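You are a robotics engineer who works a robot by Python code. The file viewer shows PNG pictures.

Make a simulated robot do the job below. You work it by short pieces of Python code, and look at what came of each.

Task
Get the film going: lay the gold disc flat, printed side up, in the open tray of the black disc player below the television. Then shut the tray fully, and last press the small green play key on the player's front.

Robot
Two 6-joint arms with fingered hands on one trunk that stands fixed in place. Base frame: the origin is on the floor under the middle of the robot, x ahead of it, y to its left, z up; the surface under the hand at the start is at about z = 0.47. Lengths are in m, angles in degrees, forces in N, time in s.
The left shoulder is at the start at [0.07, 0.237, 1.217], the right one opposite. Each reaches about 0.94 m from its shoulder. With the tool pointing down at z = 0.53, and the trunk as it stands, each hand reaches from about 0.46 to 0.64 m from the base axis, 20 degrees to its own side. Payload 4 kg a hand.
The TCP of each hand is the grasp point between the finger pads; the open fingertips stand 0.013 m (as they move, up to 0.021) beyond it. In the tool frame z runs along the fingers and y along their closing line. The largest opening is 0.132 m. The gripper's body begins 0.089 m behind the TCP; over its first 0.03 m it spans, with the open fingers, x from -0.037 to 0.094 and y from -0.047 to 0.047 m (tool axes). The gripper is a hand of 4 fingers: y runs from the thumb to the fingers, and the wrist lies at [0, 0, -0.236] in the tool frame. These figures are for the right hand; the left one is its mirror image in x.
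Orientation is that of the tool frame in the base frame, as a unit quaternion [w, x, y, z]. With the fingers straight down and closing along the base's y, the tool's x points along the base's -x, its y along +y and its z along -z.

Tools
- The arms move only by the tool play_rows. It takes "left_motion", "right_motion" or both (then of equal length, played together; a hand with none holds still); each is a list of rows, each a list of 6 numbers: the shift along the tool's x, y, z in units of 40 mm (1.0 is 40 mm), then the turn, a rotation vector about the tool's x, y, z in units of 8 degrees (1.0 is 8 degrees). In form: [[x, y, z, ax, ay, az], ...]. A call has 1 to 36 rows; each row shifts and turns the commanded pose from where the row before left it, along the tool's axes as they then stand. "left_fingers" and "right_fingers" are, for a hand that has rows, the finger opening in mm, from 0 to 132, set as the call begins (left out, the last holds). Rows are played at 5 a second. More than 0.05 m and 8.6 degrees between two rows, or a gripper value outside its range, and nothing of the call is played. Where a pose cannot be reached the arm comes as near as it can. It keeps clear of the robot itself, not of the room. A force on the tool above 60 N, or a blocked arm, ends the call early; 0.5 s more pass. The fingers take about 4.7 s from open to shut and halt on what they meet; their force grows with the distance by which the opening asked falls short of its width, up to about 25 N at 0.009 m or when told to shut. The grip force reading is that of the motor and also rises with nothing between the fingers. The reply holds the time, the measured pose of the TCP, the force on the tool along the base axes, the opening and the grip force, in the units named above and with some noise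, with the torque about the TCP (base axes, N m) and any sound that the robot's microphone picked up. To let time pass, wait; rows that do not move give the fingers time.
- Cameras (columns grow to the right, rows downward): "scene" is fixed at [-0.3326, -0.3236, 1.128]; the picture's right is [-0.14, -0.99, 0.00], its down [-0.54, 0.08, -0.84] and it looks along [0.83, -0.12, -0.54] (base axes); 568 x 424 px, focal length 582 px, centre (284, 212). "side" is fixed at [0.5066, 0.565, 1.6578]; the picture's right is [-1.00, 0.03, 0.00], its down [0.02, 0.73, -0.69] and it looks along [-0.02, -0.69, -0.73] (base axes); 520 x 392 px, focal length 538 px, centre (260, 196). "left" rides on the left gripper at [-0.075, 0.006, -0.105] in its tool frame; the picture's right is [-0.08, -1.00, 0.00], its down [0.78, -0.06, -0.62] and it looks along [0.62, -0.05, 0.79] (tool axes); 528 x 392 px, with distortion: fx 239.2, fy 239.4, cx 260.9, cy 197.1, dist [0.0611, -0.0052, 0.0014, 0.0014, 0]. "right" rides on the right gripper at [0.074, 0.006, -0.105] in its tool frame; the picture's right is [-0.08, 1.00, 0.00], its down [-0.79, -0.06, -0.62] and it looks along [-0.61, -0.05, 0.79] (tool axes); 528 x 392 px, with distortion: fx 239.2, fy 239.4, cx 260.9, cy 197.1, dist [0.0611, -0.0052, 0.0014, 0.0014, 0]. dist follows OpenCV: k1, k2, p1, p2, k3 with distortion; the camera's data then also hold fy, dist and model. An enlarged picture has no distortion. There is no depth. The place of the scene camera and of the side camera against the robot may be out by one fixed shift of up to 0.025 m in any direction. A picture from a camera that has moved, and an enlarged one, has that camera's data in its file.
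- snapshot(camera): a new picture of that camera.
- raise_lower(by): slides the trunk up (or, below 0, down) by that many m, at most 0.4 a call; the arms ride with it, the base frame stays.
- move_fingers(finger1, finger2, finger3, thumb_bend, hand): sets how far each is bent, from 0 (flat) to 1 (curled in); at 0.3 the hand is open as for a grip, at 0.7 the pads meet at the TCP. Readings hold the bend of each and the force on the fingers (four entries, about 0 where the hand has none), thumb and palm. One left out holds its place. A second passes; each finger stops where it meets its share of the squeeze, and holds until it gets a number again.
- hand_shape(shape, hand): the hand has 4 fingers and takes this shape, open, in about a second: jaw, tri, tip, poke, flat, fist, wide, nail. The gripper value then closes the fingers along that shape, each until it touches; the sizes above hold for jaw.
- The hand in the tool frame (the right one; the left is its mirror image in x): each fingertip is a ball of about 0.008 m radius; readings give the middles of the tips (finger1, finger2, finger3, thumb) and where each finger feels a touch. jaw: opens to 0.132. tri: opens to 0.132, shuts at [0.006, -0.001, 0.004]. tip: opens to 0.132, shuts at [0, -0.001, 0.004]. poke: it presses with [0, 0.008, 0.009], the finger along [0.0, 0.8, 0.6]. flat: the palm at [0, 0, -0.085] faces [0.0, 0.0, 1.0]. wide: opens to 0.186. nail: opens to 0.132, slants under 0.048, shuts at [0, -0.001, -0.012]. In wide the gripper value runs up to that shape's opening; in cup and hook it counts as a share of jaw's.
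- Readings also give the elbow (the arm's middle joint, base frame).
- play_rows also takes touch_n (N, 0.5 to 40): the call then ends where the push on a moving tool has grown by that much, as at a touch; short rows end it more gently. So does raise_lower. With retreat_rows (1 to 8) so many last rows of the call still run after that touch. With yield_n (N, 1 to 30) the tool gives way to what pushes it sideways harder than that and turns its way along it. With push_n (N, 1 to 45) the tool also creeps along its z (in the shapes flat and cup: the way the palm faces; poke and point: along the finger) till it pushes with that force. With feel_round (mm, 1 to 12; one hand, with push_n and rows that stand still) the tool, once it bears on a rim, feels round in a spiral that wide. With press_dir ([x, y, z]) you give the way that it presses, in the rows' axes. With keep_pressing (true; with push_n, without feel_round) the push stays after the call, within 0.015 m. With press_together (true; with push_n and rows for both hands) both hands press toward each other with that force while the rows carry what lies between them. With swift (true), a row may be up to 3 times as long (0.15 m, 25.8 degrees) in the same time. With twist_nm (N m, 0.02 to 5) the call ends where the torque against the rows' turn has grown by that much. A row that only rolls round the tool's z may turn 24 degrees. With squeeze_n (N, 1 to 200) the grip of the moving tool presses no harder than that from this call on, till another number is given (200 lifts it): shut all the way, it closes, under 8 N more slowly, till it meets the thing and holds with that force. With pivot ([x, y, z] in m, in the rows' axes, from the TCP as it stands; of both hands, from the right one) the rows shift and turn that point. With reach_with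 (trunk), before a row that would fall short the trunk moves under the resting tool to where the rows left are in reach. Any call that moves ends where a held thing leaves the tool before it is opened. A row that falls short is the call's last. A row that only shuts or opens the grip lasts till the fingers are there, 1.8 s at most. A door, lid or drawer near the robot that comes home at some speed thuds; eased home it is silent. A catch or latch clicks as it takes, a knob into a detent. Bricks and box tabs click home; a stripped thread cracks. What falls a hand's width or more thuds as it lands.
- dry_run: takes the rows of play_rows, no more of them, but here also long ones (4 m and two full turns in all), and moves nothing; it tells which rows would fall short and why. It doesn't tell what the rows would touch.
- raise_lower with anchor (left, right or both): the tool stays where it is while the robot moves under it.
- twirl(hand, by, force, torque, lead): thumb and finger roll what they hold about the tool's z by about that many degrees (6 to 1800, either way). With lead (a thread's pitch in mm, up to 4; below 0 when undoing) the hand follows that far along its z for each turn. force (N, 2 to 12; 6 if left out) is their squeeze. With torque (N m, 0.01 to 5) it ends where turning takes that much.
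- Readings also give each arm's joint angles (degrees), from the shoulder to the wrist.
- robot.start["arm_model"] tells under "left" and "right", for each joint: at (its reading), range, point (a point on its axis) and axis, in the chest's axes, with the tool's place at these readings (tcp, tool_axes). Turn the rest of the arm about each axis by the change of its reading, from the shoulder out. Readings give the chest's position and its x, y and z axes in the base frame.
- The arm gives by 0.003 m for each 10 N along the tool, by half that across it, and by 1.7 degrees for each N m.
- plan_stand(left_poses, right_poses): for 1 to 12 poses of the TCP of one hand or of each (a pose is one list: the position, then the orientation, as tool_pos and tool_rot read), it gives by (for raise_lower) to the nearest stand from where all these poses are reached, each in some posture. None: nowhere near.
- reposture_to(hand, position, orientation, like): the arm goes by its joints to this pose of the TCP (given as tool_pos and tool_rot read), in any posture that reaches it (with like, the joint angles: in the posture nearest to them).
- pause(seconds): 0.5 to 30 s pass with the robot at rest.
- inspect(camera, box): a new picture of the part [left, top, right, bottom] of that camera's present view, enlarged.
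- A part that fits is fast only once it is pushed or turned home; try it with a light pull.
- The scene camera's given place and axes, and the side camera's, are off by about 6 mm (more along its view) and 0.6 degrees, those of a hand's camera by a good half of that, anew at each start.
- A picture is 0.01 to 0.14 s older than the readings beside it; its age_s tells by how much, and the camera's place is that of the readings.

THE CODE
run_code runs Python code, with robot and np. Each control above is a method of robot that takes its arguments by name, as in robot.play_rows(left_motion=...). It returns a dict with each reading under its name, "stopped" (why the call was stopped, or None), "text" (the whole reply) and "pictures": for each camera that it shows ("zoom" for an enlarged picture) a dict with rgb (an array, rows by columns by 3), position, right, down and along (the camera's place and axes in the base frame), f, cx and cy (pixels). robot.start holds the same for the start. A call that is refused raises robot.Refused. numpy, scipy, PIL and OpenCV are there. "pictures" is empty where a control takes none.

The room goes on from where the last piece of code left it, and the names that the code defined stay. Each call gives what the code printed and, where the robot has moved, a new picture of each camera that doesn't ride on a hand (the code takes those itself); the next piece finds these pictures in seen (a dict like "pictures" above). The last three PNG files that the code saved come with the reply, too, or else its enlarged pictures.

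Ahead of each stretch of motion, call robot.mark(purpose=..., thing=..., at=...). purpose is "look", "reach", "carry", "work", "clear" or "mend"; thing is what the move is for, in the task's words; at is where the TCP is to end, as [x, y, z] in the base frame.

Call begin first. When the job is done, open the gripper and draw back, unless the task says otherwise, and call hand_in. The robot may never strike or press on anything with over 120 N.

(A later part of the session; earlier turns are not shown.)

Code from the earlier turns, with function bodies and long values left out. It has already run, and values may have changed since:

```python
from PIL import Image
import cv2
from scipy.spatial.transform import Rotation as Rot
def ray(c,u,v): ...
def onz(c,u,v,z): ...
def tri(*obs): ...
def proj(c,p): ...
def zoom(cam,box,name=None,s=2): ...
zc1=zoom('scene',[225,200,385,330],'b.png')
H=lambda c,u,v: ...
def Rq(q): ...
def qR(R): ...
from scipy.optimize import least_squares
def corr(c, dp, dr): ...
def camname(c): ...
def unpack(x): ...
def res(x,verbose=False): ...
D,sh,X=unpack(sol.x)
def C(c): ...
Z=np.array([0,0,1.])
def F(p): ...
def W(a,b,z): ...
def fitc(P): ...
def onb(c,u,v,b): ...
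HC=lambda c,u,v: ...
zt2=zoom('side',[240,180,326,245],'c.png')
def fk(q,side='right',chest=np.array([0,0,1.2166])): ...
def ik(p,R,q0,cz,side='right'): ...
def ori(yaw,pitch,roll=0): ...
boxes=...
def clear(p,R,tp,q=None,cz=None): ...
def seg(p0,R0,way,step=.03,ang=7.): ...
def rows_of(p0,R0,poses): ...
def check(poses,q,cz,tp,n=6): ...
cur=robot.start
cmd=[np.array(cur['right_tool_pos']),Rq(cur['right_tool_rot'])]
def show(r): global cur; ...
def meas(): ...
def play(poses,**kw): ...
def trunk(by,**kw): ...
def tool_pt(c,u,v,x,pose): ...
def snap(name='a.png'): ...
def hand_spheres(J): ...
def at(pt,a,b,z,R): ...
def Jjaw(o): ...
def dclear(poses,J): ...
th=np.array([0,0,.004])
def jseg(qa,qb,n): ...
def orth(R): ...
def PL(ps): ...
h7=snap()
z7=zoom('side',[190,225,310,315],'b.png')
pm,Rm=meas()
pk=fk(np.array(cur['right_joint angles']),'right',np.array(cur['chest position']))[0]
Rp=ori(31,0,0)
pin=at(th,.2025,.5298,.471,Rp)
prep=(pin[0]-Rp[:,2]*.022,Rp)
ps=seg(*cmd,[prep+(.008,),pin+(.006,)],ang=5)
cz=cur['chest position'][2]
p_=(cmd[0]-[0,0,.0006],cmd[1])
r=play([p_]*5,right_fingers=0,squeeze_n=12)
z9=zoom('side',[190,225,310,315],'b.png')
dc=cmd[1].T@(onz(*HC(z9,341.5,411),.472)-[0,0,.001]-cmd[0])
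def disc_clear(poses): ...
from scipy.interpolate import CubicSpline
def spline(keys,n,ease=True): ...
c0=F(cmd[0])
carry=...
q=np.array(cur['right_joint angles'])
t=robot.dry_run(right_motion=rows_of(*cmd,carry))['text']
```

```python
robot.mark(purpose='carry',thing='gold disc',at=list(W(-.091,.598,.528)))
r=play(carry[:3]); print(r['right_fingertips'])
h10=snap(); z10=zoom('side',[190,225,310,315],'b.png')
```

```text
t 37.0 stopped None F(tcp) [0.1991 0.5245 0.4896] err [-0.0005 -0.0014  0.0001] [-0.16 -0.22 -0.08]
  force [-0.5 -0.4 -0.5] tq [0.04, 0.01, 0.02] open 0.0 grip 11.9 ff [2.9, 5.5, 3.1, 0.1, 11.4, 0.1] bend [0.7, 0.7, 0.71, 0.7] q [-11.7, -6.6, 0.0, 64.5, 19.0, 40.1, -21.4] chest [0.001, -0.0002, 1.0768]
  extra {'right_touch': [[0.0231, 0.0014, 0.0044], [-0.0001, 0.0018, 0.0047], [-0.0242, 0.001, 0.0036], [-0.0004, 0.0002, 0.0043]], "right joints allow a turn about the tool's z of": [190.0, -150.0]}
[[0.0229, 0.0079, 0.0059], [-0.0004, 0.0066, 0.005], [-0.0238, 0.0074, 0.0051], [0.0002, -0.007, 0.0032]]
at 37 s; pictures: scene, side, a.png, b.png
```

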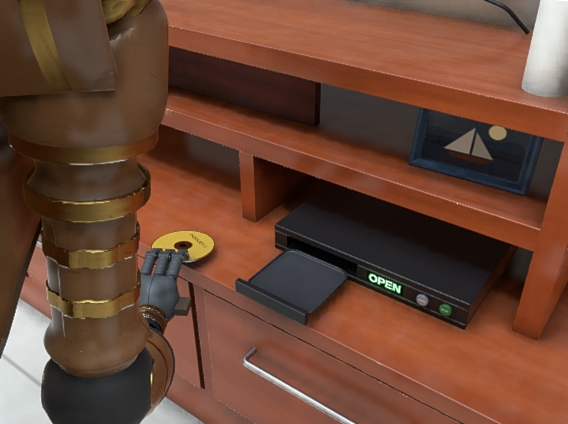

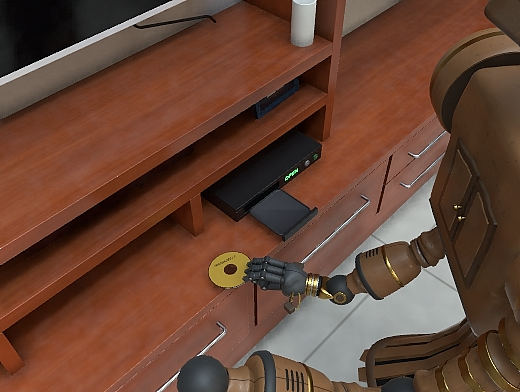

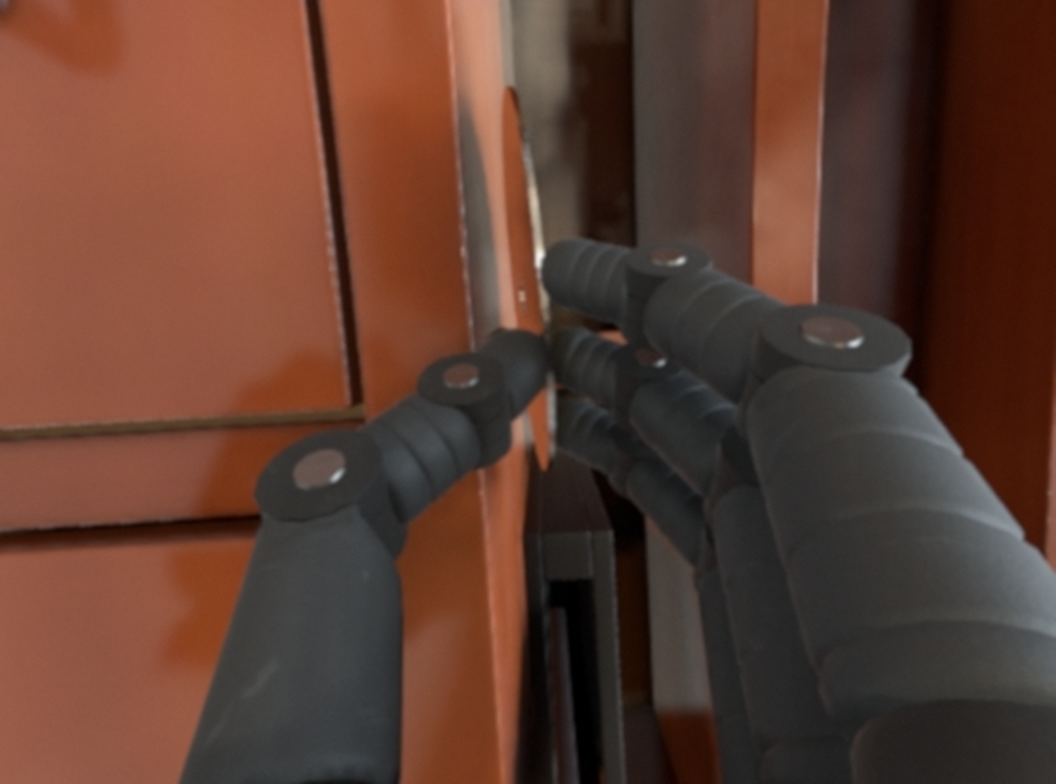

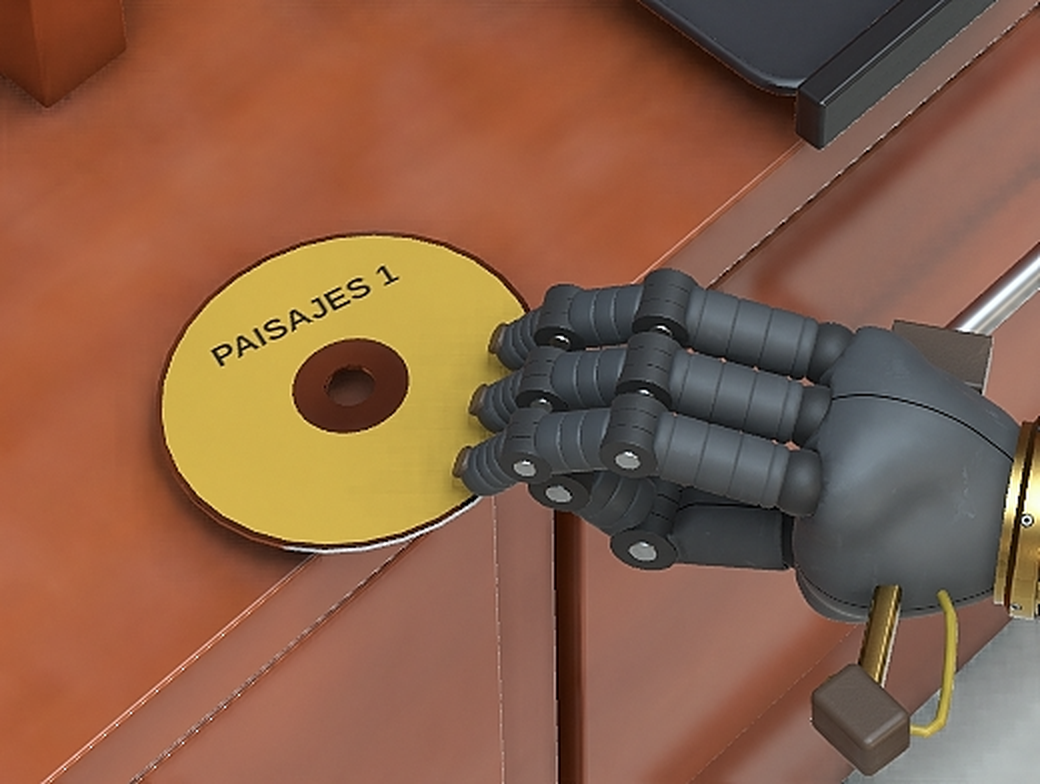

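```python
def disc_pts(p,R,sag,n=24):
    Rs=Rot.from_rotvec([np.radians(sag),0,0]).as_matrix(); pv=np.array([0,.0008,.0045])
    return np.array([p+R@(pv+Rs@(dc-pv+.06*np.array([np.cos(an),0,np.sin(an)]))) for an in np.arange(n)*2*np.pi/n])
def disc_clear(poses,sag):
    w={}
    for p,R in poses:
        for c in F(disc_pts(p,R,sag)):
            for k,(lo,hi) in boxes.items(): w[k]=min(w.get(k,9),round(float(np.linalg.norm(c-np.clip(c,lo,hi))),4))
    return sorted(w.items(),key=lambda x:x[1])[:4]
for sag in (0,4,6,8,10): print(sag,(proj(C(h10),disc_pts(*meas(),sag,90))*2+.5)[:,0].min(), F(disc_pts(*cmd,sag))[:,2].min())
c0=F(cmd[0])
carry=spline([[0,*c0,31.7,0,0],[.10,c0[0]-.007,c0[1],.530,33.5,1,0],[.30,.145,.540,.580,42,4,0],[.60,.035,.568,.592,60,11,0],[.85,-.055,.592,.580,74,17,0],[1,-.091,.598,.560,80,20,0]],25)
q=np.array(cur['right_joint angles']); check(carry,q,cz,Jjaw(2)); dcl=disc_clear(carry[2:],10); print(dcl)
t=robot.dry_run(right_motion=rows_of(*cmd,carry))['text']; print(t)
if t.startswith('every') and dcl[0][1]>.006:
    r=play(carry); print(r['right_fingertips'])
    h11=snap(); z11=zoom('side',[235,165,345,248],'b.png'); z11c=zoom('scene',[225,215,385,335],'c.png')
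```

```text
0 533.1942323695154 0.4896778700680814
4 516.6703756802256 0.4821196883590635
6 508.0098706224845 0.4783532177896212
8 499.2751496862999 0.47460128326887213
10 490.49708613821855 0.47086845595108856
n 25 ikerr 0.0 q [-39.  54.   0.  77. -11.  48.  46.] min [-42.  -6.   0.  66. -11.  14. -22.] max [-12.  55.   0. 101.  19.  48.  46.]
    [('thtip-ledge', 12.0), ('thd-ledge', 14.2), ('thdip-ledge', 18.8), ('f3tip-ledge', 26.6), ('f2tip-ledge', 29.4), ('thpip-bezel', 30.6)]
[('tray', 0.011), ('player', 0.0154), ('bezel', 0.0244), ('ledge', 0.0263)]
every row is in reach
right fingertips at the last pose, as now bent (base frame): [[0.351, -0.463, 0.567], [0.364, -0.482, 0.566], [0.377, -0.501, 0.566], [0.358, -0.486, 0.554]]
t 42.4 stopped None F(tcp) [-0.0912  0.5972  0.5604] err [-0.0002 -0.0008  0.0004] [-0.04  0.08 -0.12]
  force [-0.1 -0.   0.3] tq [-0.01, 0.01, -0.02] open 0.0 grip 11.8 ff [2.7, 6.0, 2.8, 0.0, 11.6, 0.0] bend [0.7, 0.71, 0.71, 0.7] q [-39.6, 54.7, 0.0, 77.7, -9.7, 47.8, 45.4] chest [0.0009, -0.0005, 1.0769]
  extra {'right_touch': [[0.0231, 0.0017, 0.0036], [-0.0006, 0.0003, 0.004], [-0.023, 0.0016, 0.0039], [0.0003, -0.0015, 0.0034]], "right joints allow a turn about the tool's z of": [120.0, -210.0]}
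[[0.0229, 0.0079, 0.0059], [-0.0004, 0.0066, 0.005], [-0.0238, 0.0074, 0.0051], [0.0002, -0.007, 0.0032]]
at 42 s; pictures: scene, side, a.png, b.png, c.png
```

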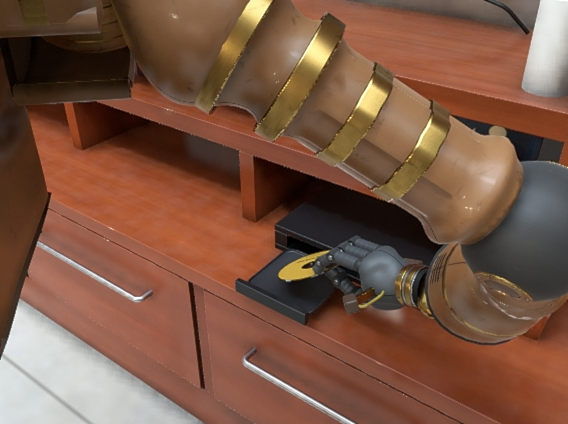

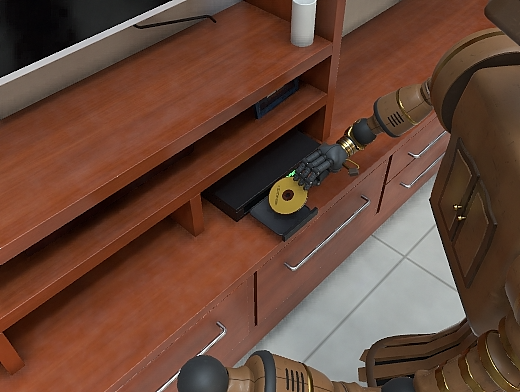

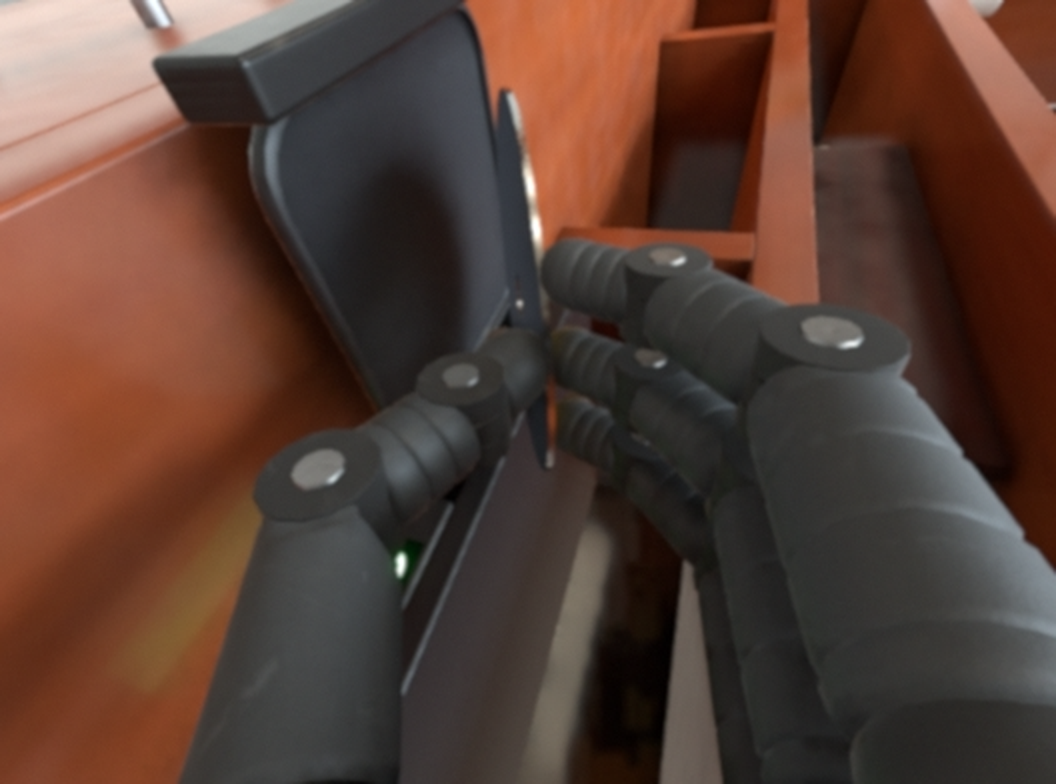

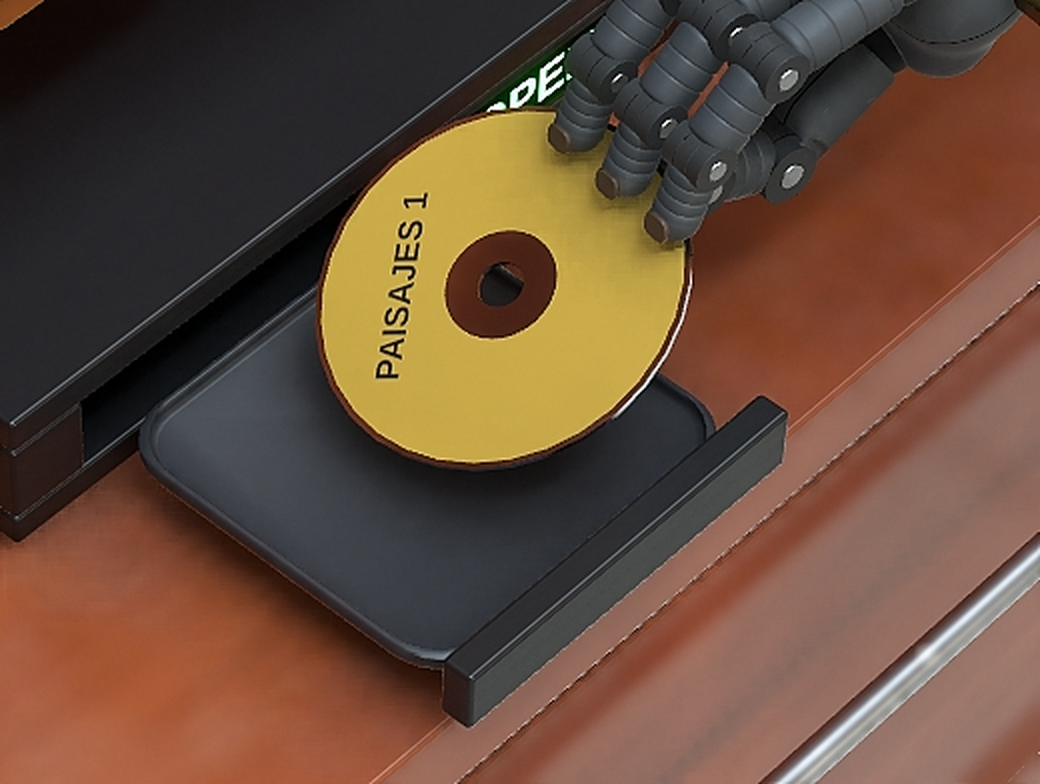

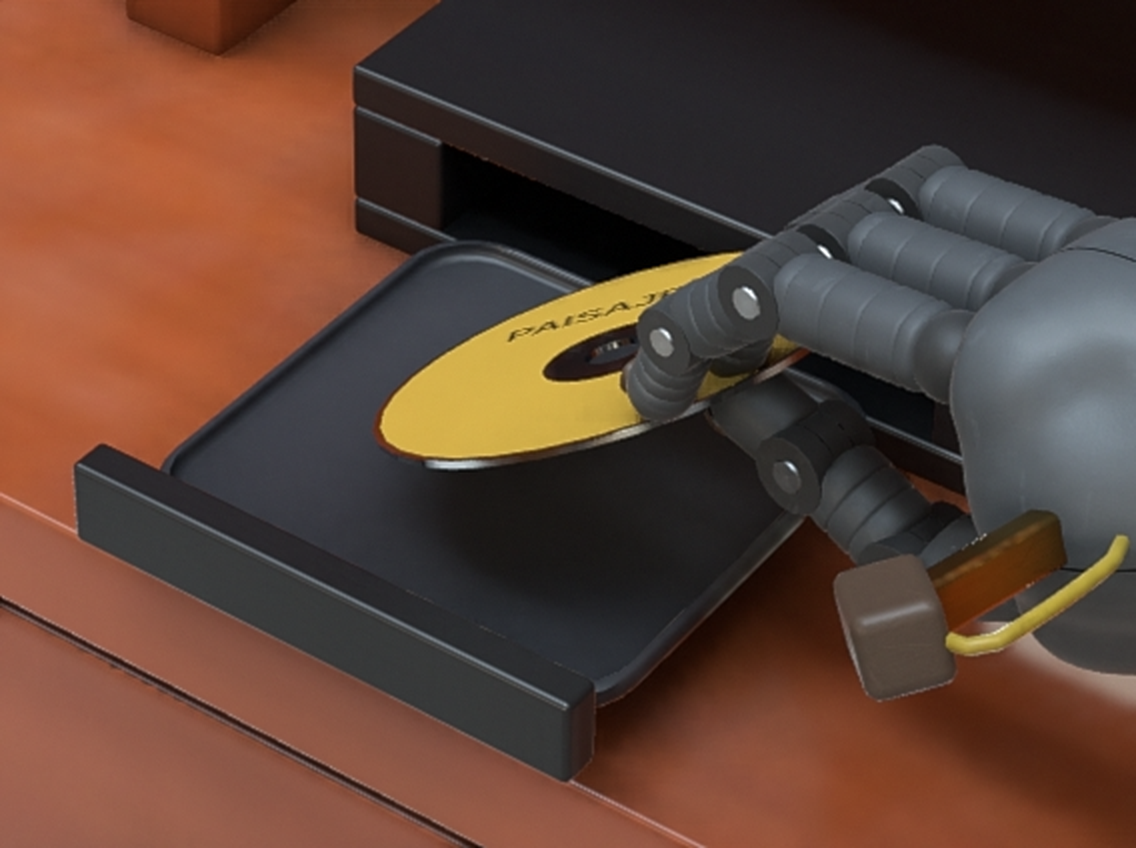

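```python
pc,e=tri(HC(z11,501,284),HC(z11c,613,352)); print('disc centre',F(pc),e,'model',F(disc_pts(*cmd,8).mean(0)))
print('thumb pins',F(tri(HC(z11c,785,474),HC(h11,461,375))[0]),tool_pt(*HC(z11c,785,474),.0115,cmd),tool_pt(*HC(z11,793,176),.0115,cmd),tool_pt(*HC(h11,318,468),.0115,meas()))
zh=zoom('right',[60,0,270,156],None)
im=cv2.resize(zh['rgb'],None,fx=2,fy=2,interpolation=cv2.INTER_CUBIC); im=(255*(im/255.)**.6).astype(np.uint8)
def rrect(a0,a1,b0,b1,r,z):
    P=[]
    for ca,cb,s0 in [(a1-r,b1-r,0),(a0+r,b1-r,90),(a0+r,b0+r,180),(a1-r,b0+r,270)]:
        for an in np.radians(np.linspace(s0,s0+90,8)): P.append(W(ca+r*np.cos(an),cb+r*np.sin(an),z))
    return np.array(P)
def draw(im,c,P,col=(0,255,0)):
    cv2.polylines(im,[np.round((proj(C(c),P)*2+.5)*8).astype(np.int32)],True,col,1,cv2.LINE_AA,3)
draw(im,zh,rrect(-.0835,.0525,.5455,.680,.02,.4935))
draw(im,zh,np.array([X[k] for k in ['bezel TR back','bezel TR front','bezel BR front','bezel BL front','bezel TL front','bezel TL back']]),(255,255,0))
Image.fromarray(im).save('a.png')
im=cv2.resize(zt2['rgb'],None,fx=2,fy=2,interpolation=cv2.INTER_CUBIC); im=(255*(im/255.)**.6).astype(np.uint8); draw(im,zt2,rrect(-.0835,.0525,.5455,.680,.02,.4935)); Image.fromarray(im).save('b.png')
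im=cv2.resize(zc1['rgb'],None,fx=2,fy=2,interpolation=cv2.INTER_CUBIC); im=(255*(im/255.)**.6).astype(np.uint8); draw(im,zc1,rrect(-.0835,.0525,.5455,.680,.02,.4935)); Image.fromarray(im).save('c.png')
```

```text
disc centre [-0.0445  0.6106  0.5378] [0.0003, 0.0003] model [-0.0454  0.6111  0.5365]
thumb pins [-0.1044  0.5889  0.5436] [ 0.0115 -0.0162 -0.015 ] [ 0.0115 -0.0406 -0.0422] [ 0.0115 -0.042  -0.0395]
at 42 s; pictures: a.png, b.png, c.png
```

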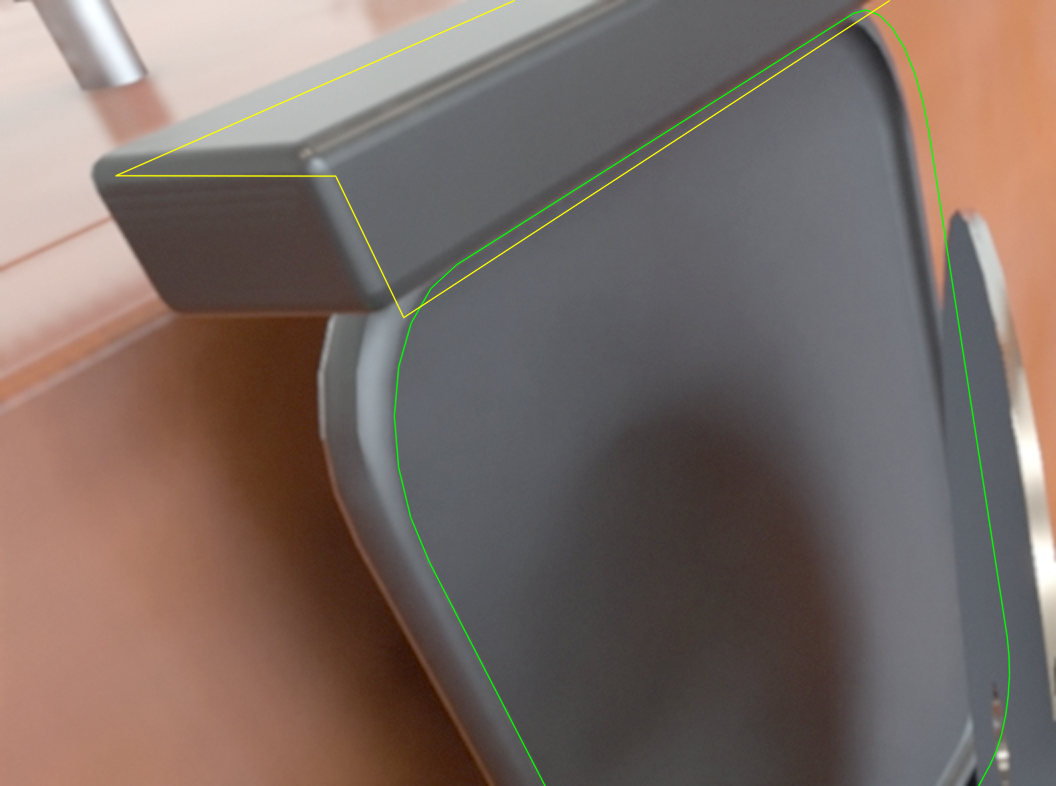

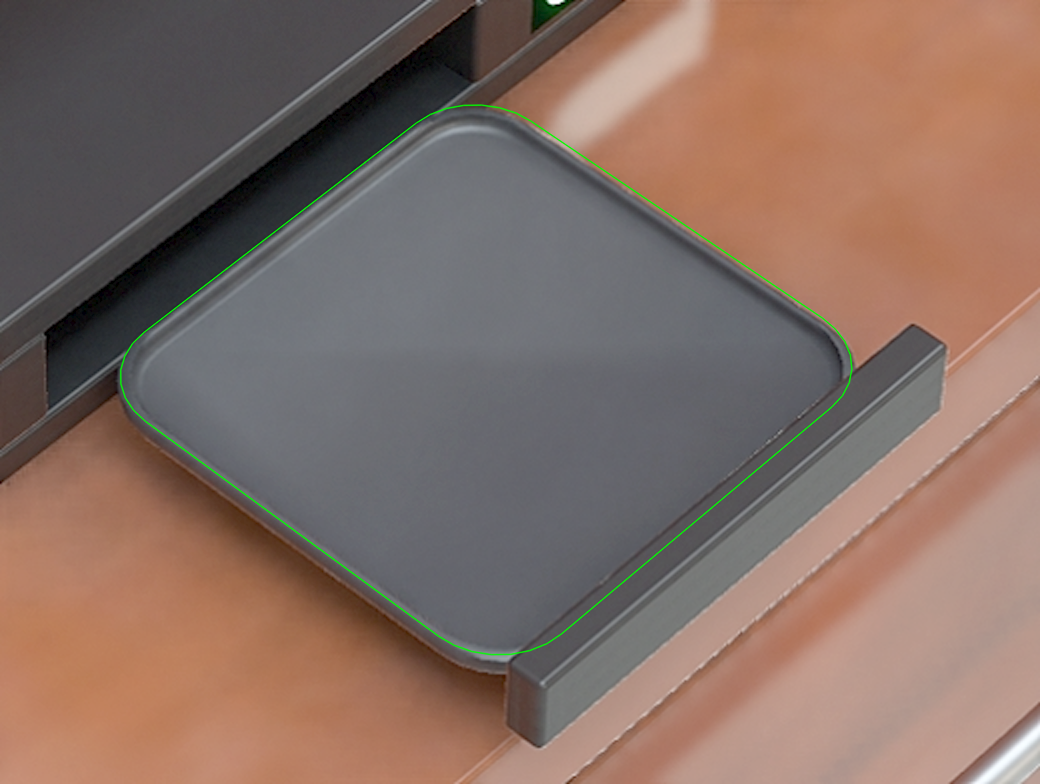

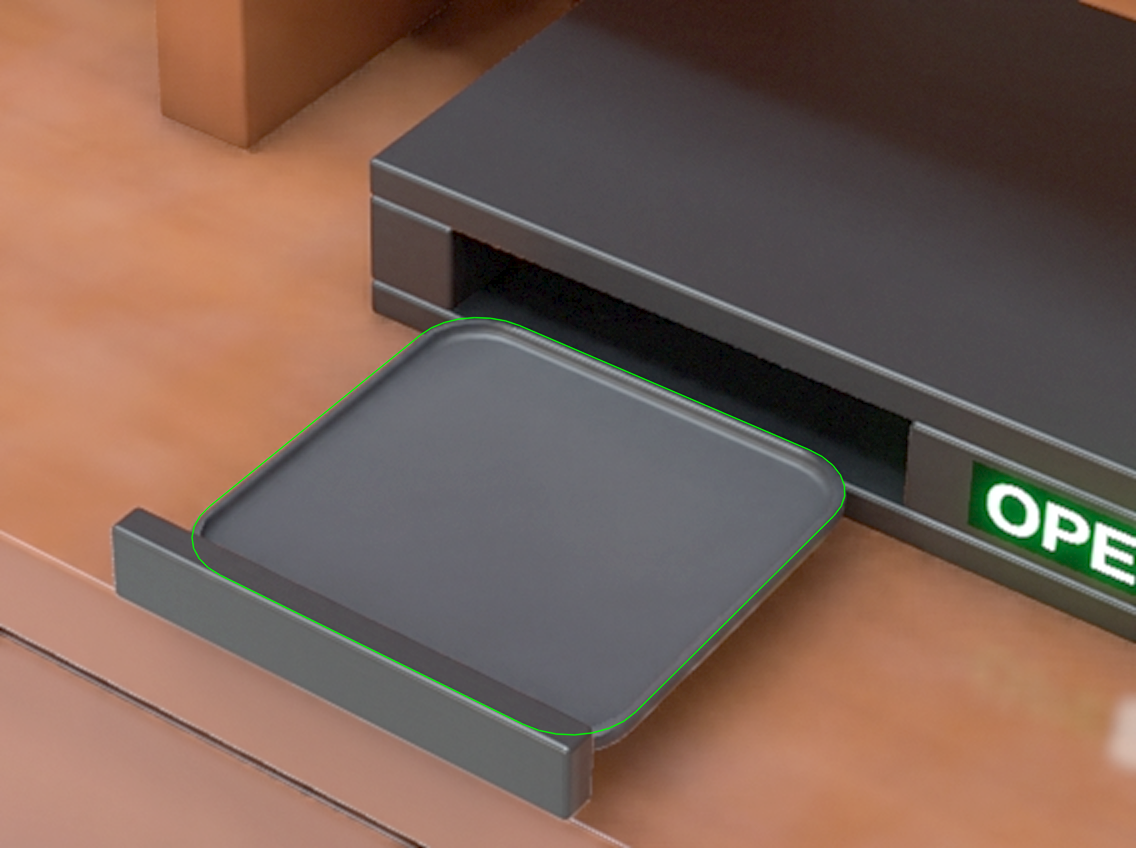

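```python
boxes['ledge']=([-1.5,.5445,0],[1.5,1.1,.470]); boxes['tray']=([-.0835,.5455,.485],[.0525,.68,.4915])
def thp(o): return np.array([0,-(.0092+o/2000) if o>0 else -.007,.0035])
pa=at(thp(0),-.0962,.5975,.529,ori(80,20))
psA=seg(*cmd,[(pa[0]+[0,0,.007],pa[1],.006),pa+(.0035,)])
q=np.array(cur['right_joint angles']); check(psA,q,cz,Jjaw(2))
robot.mark(purpose='carry',thing='gold disc',at=list(at(thp(66),-.0965,.5975,.482,ori(80,23))[0]))
r=play(psA)
zA=zoom('scene',[225,215,385,335],'a.png')
if not r['stopped']:
    n=13
    psB=[at(thp(66*t),-.0962,.5975,.529+(.4855-.529)*t,ori(80,20+3*t)) for t in np.linspace(0,1,n+1)[1:]]
    check(psB[-1:],q,cz,Jjaw(66))
    r=play(psB,right_fingers=66); print(r['right_fingertips'])
    h12=snap('b.png'); z12c=zoom('scene',[225,215,385,335],'c.png')
```

```text
n 6 ikerr 0.0 q [-34.  50.   0.  71. -17.  52.  48.] min [-38.  50.   0.  71. -17.  49.  47.] max [-34.  53.   0.  76. -12.  52.  48.]
    [('thpip-ledge', 22.9), ('thtip-tray', 27.0), ('thd-tray', 28.6), ('thm-ledge', 30.7), ('thdip-tray', 31.8), ('thdip-ledge', 37.2)]
t 43.9 stopped None F(tcp) [-0.0971  0.5956  0.5374] err [-0.     -0.0017  0.0006] [-0.04  0.08 -0.12]
  force [-0.8  0.   0. ] tq [-0.01, 0.0, 0.0] open 0.0 grip 12.1 ff [2.4, 5.6, 2.5, 0.0, 10.5, 0.1] bend [0.7, 0.71, 0.71, 0.7] q [-35.3, 50.4, 0.0, 72.0, -16.0, 51.3, 47.2] chest [0.0009, -0.0004, 1.0768]
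  extra {'right_touch': [[0.023, 0.0, 0.004], [-0.0004, 0.0008, 0.0037], [-0.0231, 0.0012, 0.004], [0.0, -0.0003, 0.0039]], "right joints allow a turn about the tool's z of": [120.0, -220.0]}
n 1 ikerr 0.0 q [-33.  49.   0.  72. -23.  48.  52.] min [-33.  49.   0.  72. -23.  48.  52.] max [-33.  49.   0.  72. -23.  48.  52.]
    [('thtip-tray', 3.4), ('thtip-ledge', 5.4), ('thdip-ledge', 5.6), ('thd-ledge', 6.0), ('thm-ledge', 7.6), ('thpip-ledge', 8.2)]
t 46.8 stopped None F(tcp) [-0.0838  0.5984  0.5269] err [-0.0007 -0.0014  0.0012] [-0.2  -0.12 -0.17]
  force [-1.2  0.4 -0.1] tq [-0.02, -0.05, 0.01] open 0.065 grip 0.0 ff [0.0, 0.0, 0.1, 0.0, 0.2, 0.1] bend [0.5, 0.5, 0.5, 0.5] q [-33.5, 49.3, 0.0, 73.0, -21.7, 47.7, 51.2] chest [0.0009, -0.0004, 1.0768]
  extra {"right joints allow a turn about the tool's z of": [120.0, -220.0]}
[[0.023, 0.0403, 0.0053], [0.0004, 0.0398, 0.0049], [-0.0228, 0.0413, 0.0055], [-0.0001, -0.0421, 0.0043]]
at 47 s; pictures: scene, side, a.png, b.png, c.png
```

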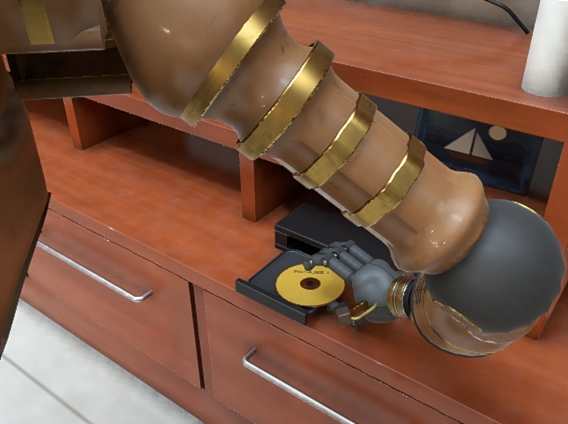

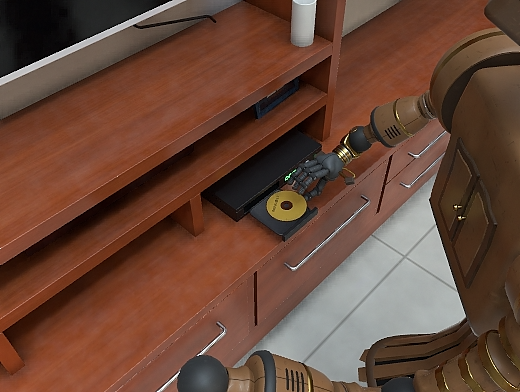

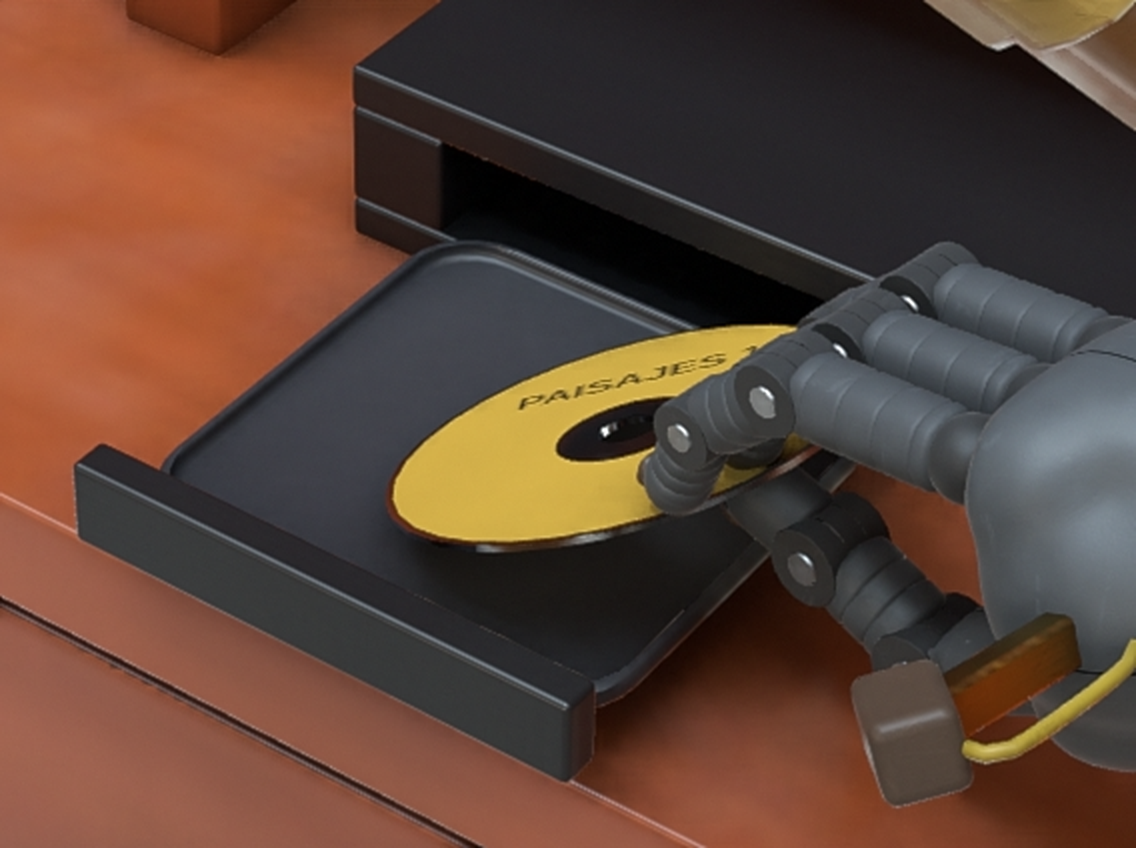

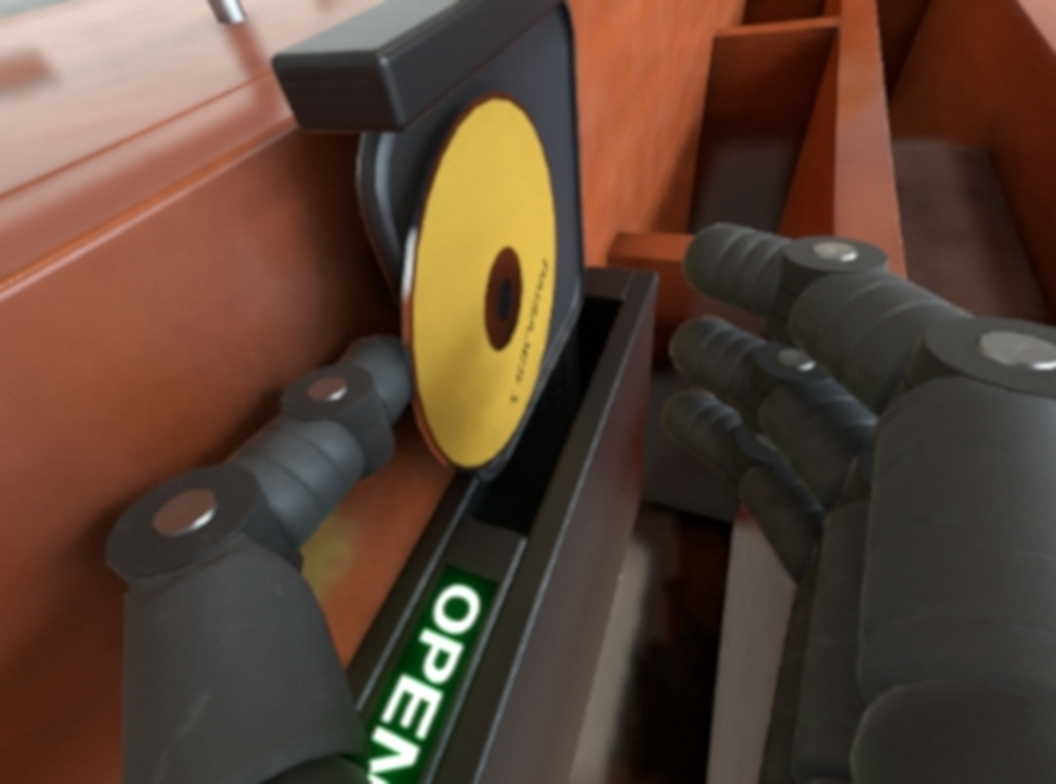

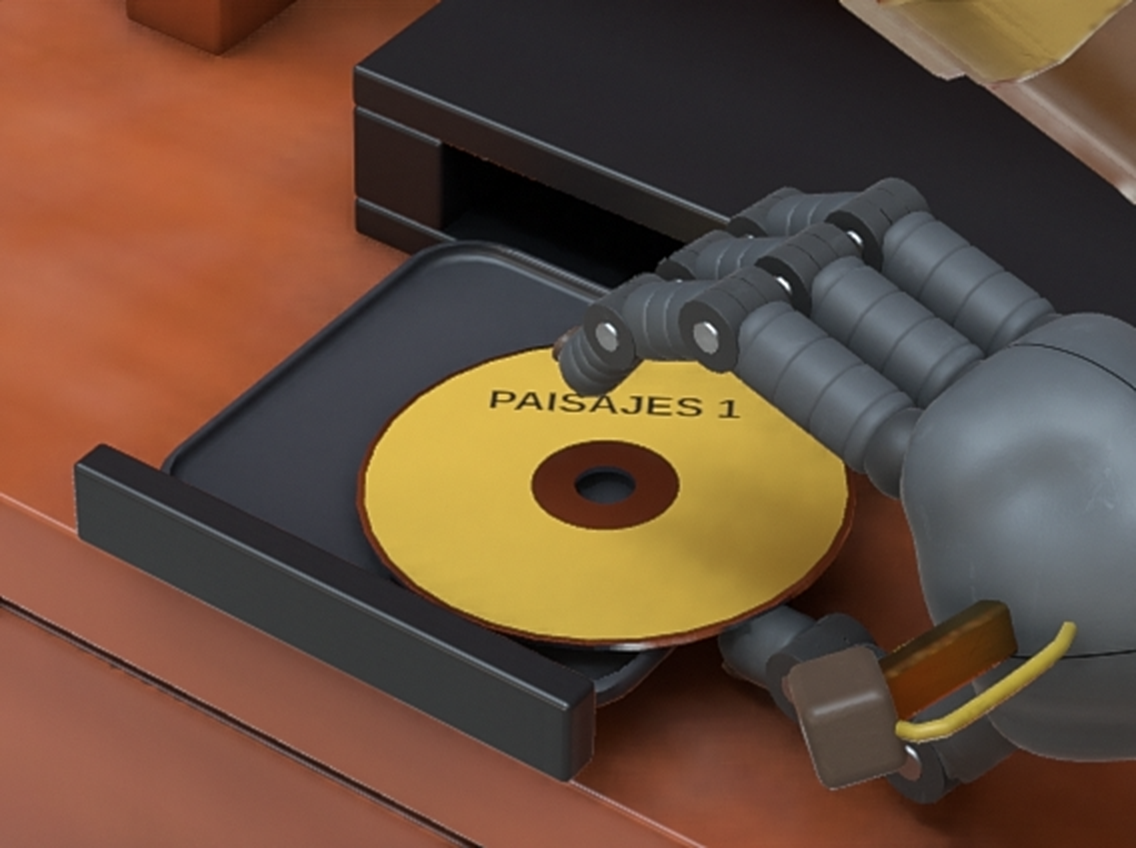

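```python
z12=zoom('side',[235,165,345,248],'a.png')
z12h=zoom('right',[130,110,270,215],'b.png')
def gold_edge(c):
    im=c['rgb'].astype(float); hsv=cv2.cvtColor(c['rgb'],cv2.COLOR_RGB2HSV)
    m=((hsv[...,0]>=19)&(hsv[...,0]<=34)&(hsv[...,1]>90)&(hsv[...,2]>115)).astype(np.uint8)
    cs,_=cv2.findContours(m,cv2.RETR_EXTERNAL,cv2.CHAIN_APPROX_NONE); return max(cs,key=cv2.contourArea)[:,0,:].astype(float)
def fit_disc(cams,x0):
    R_=[]
    for c in cams:
        e=gold_edge(c)[::3]; cc=C(c); R_.append((cc['position'],np.array([ray(cc,u,v)[1] for u,v in e])))
    def f(x):
        c=W(*x[:3]); n=W(x[3],x[4],1); n/=np.linalg.norm(n); r=[]
        for o,d in R_:
            P=o+d*(((c-o)@n)/(d@n))[:,None]; r.append(np.linalg.norm(P-c,axis=1)-x[5])
        return np.concatenate(r)*1000
    x=np.r_[x0,0,0,.058]
    for fs in (3,1,.4): x=least_squares(f,x,loss='cauchy',f_scale=fs,x_scale=[.01,.01,.01,.1,.1,.01]).x
    print('disc centre',x[:3],'tilt deg (normal toward a,b)',np.degrees(x[3:5]).round(1),'r',round(x[5],4),'inl',np.mean(np.abs(f(x))<.7).round(2)); return x
x=fit_disc([z12,z12c],[-.04,.61,.493])
print(F(cmd[0]+cmd[1]@np.array(cur['right_fingertips'][3])))
```

```text
disc centre [-0.0419  0.6122  0.4952] tilt deg (normal toward a,b) [2.6 0.9] r 0.0577 inl 0.81
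[-0.0955  0.5977  0.4853]
at 47 s; pictures: a.png, b.png
```

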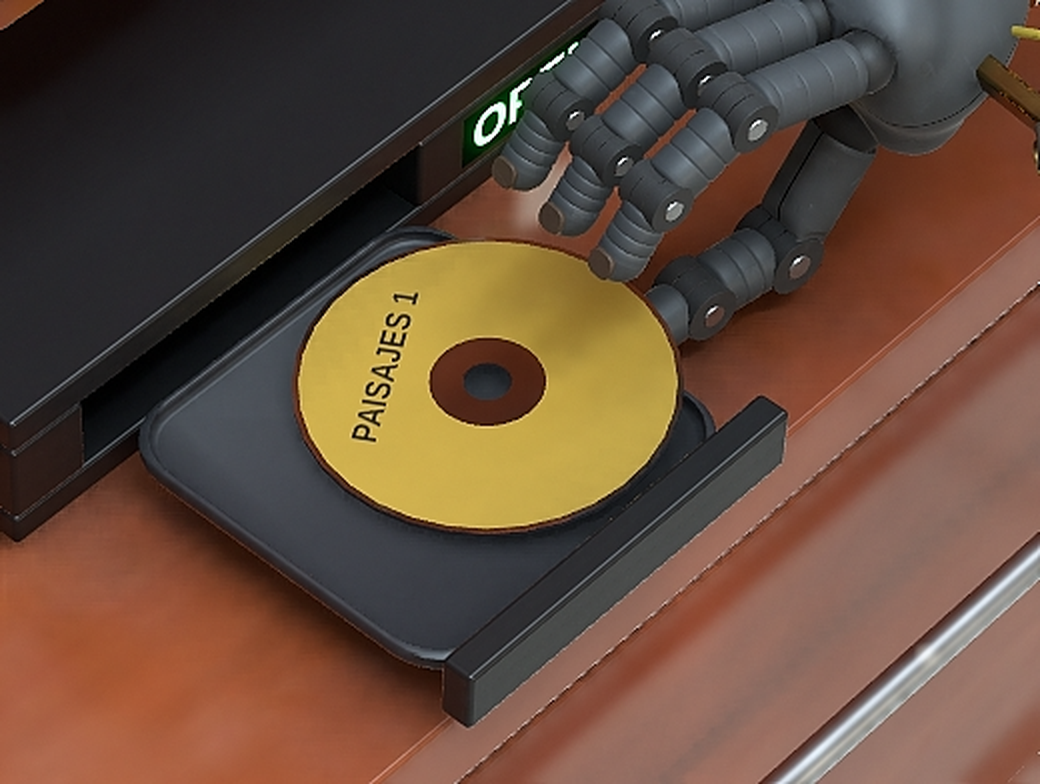

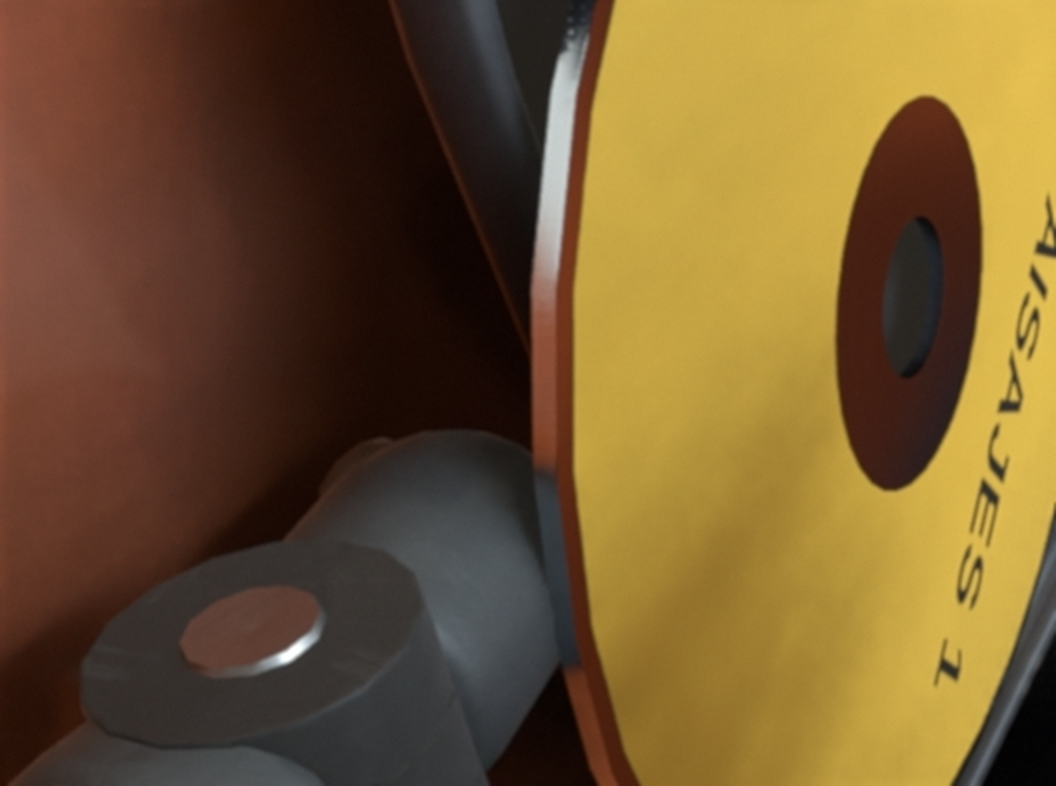

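```python
f80=W(np.sin(np.radians(80)),np.cos(np.radians(80)),0)
p0_=cmd[0].copy()
ps=[(p0_-Z*dz-f80*df,cmd[1]) for dz,df in [(.002,0),(.004,0.0005),(.0045,.004),(.0045,.011),(.002,.019)]]
robot.mark(purpose='clear',thing='gold disc',at=list(ps[-1][0]))
r=play(ps)
z13=zoom('side',[235,165,345,248],'a.png'); z13c=zoom('scene',[225,215,385,335],'c.png'); h13=snap('b.png')
x=fit_disc([z13,z13c],[-.04,.61,.493])
```

```text
t 48.2 stopped None F(tcp) [-0.103   0.5951  0.5241] err [-0.0011 -0.0014  0.0004] [-0.05 -0.07  0.11]
  force [ 0.7  0.  -0.5] tq [-0.02, 0.01, -0.01] open 0.065 grip 0.1 ff [0.0, 0.0, 0.0, 0.0, 0.0, 0.0] bend [0.5, 0.5, 0.5, 0.5] q [-34.9, 50.1, 0.0, 71.3, -19.2, 49.8, 49.1] chest [0.0008, -0.0004, 1.0768]
  extra {"right joints allow a turn about the tool's z of": [120.0, -220.0]}
disc centre [-0.0419  0.6125  0.4938] tilt deg (normal toward a,b) [1.6 0.1] r 0.0578 inl 0.85
at 48 s; pictures: scene, side, a.png, c.png, b.png
```

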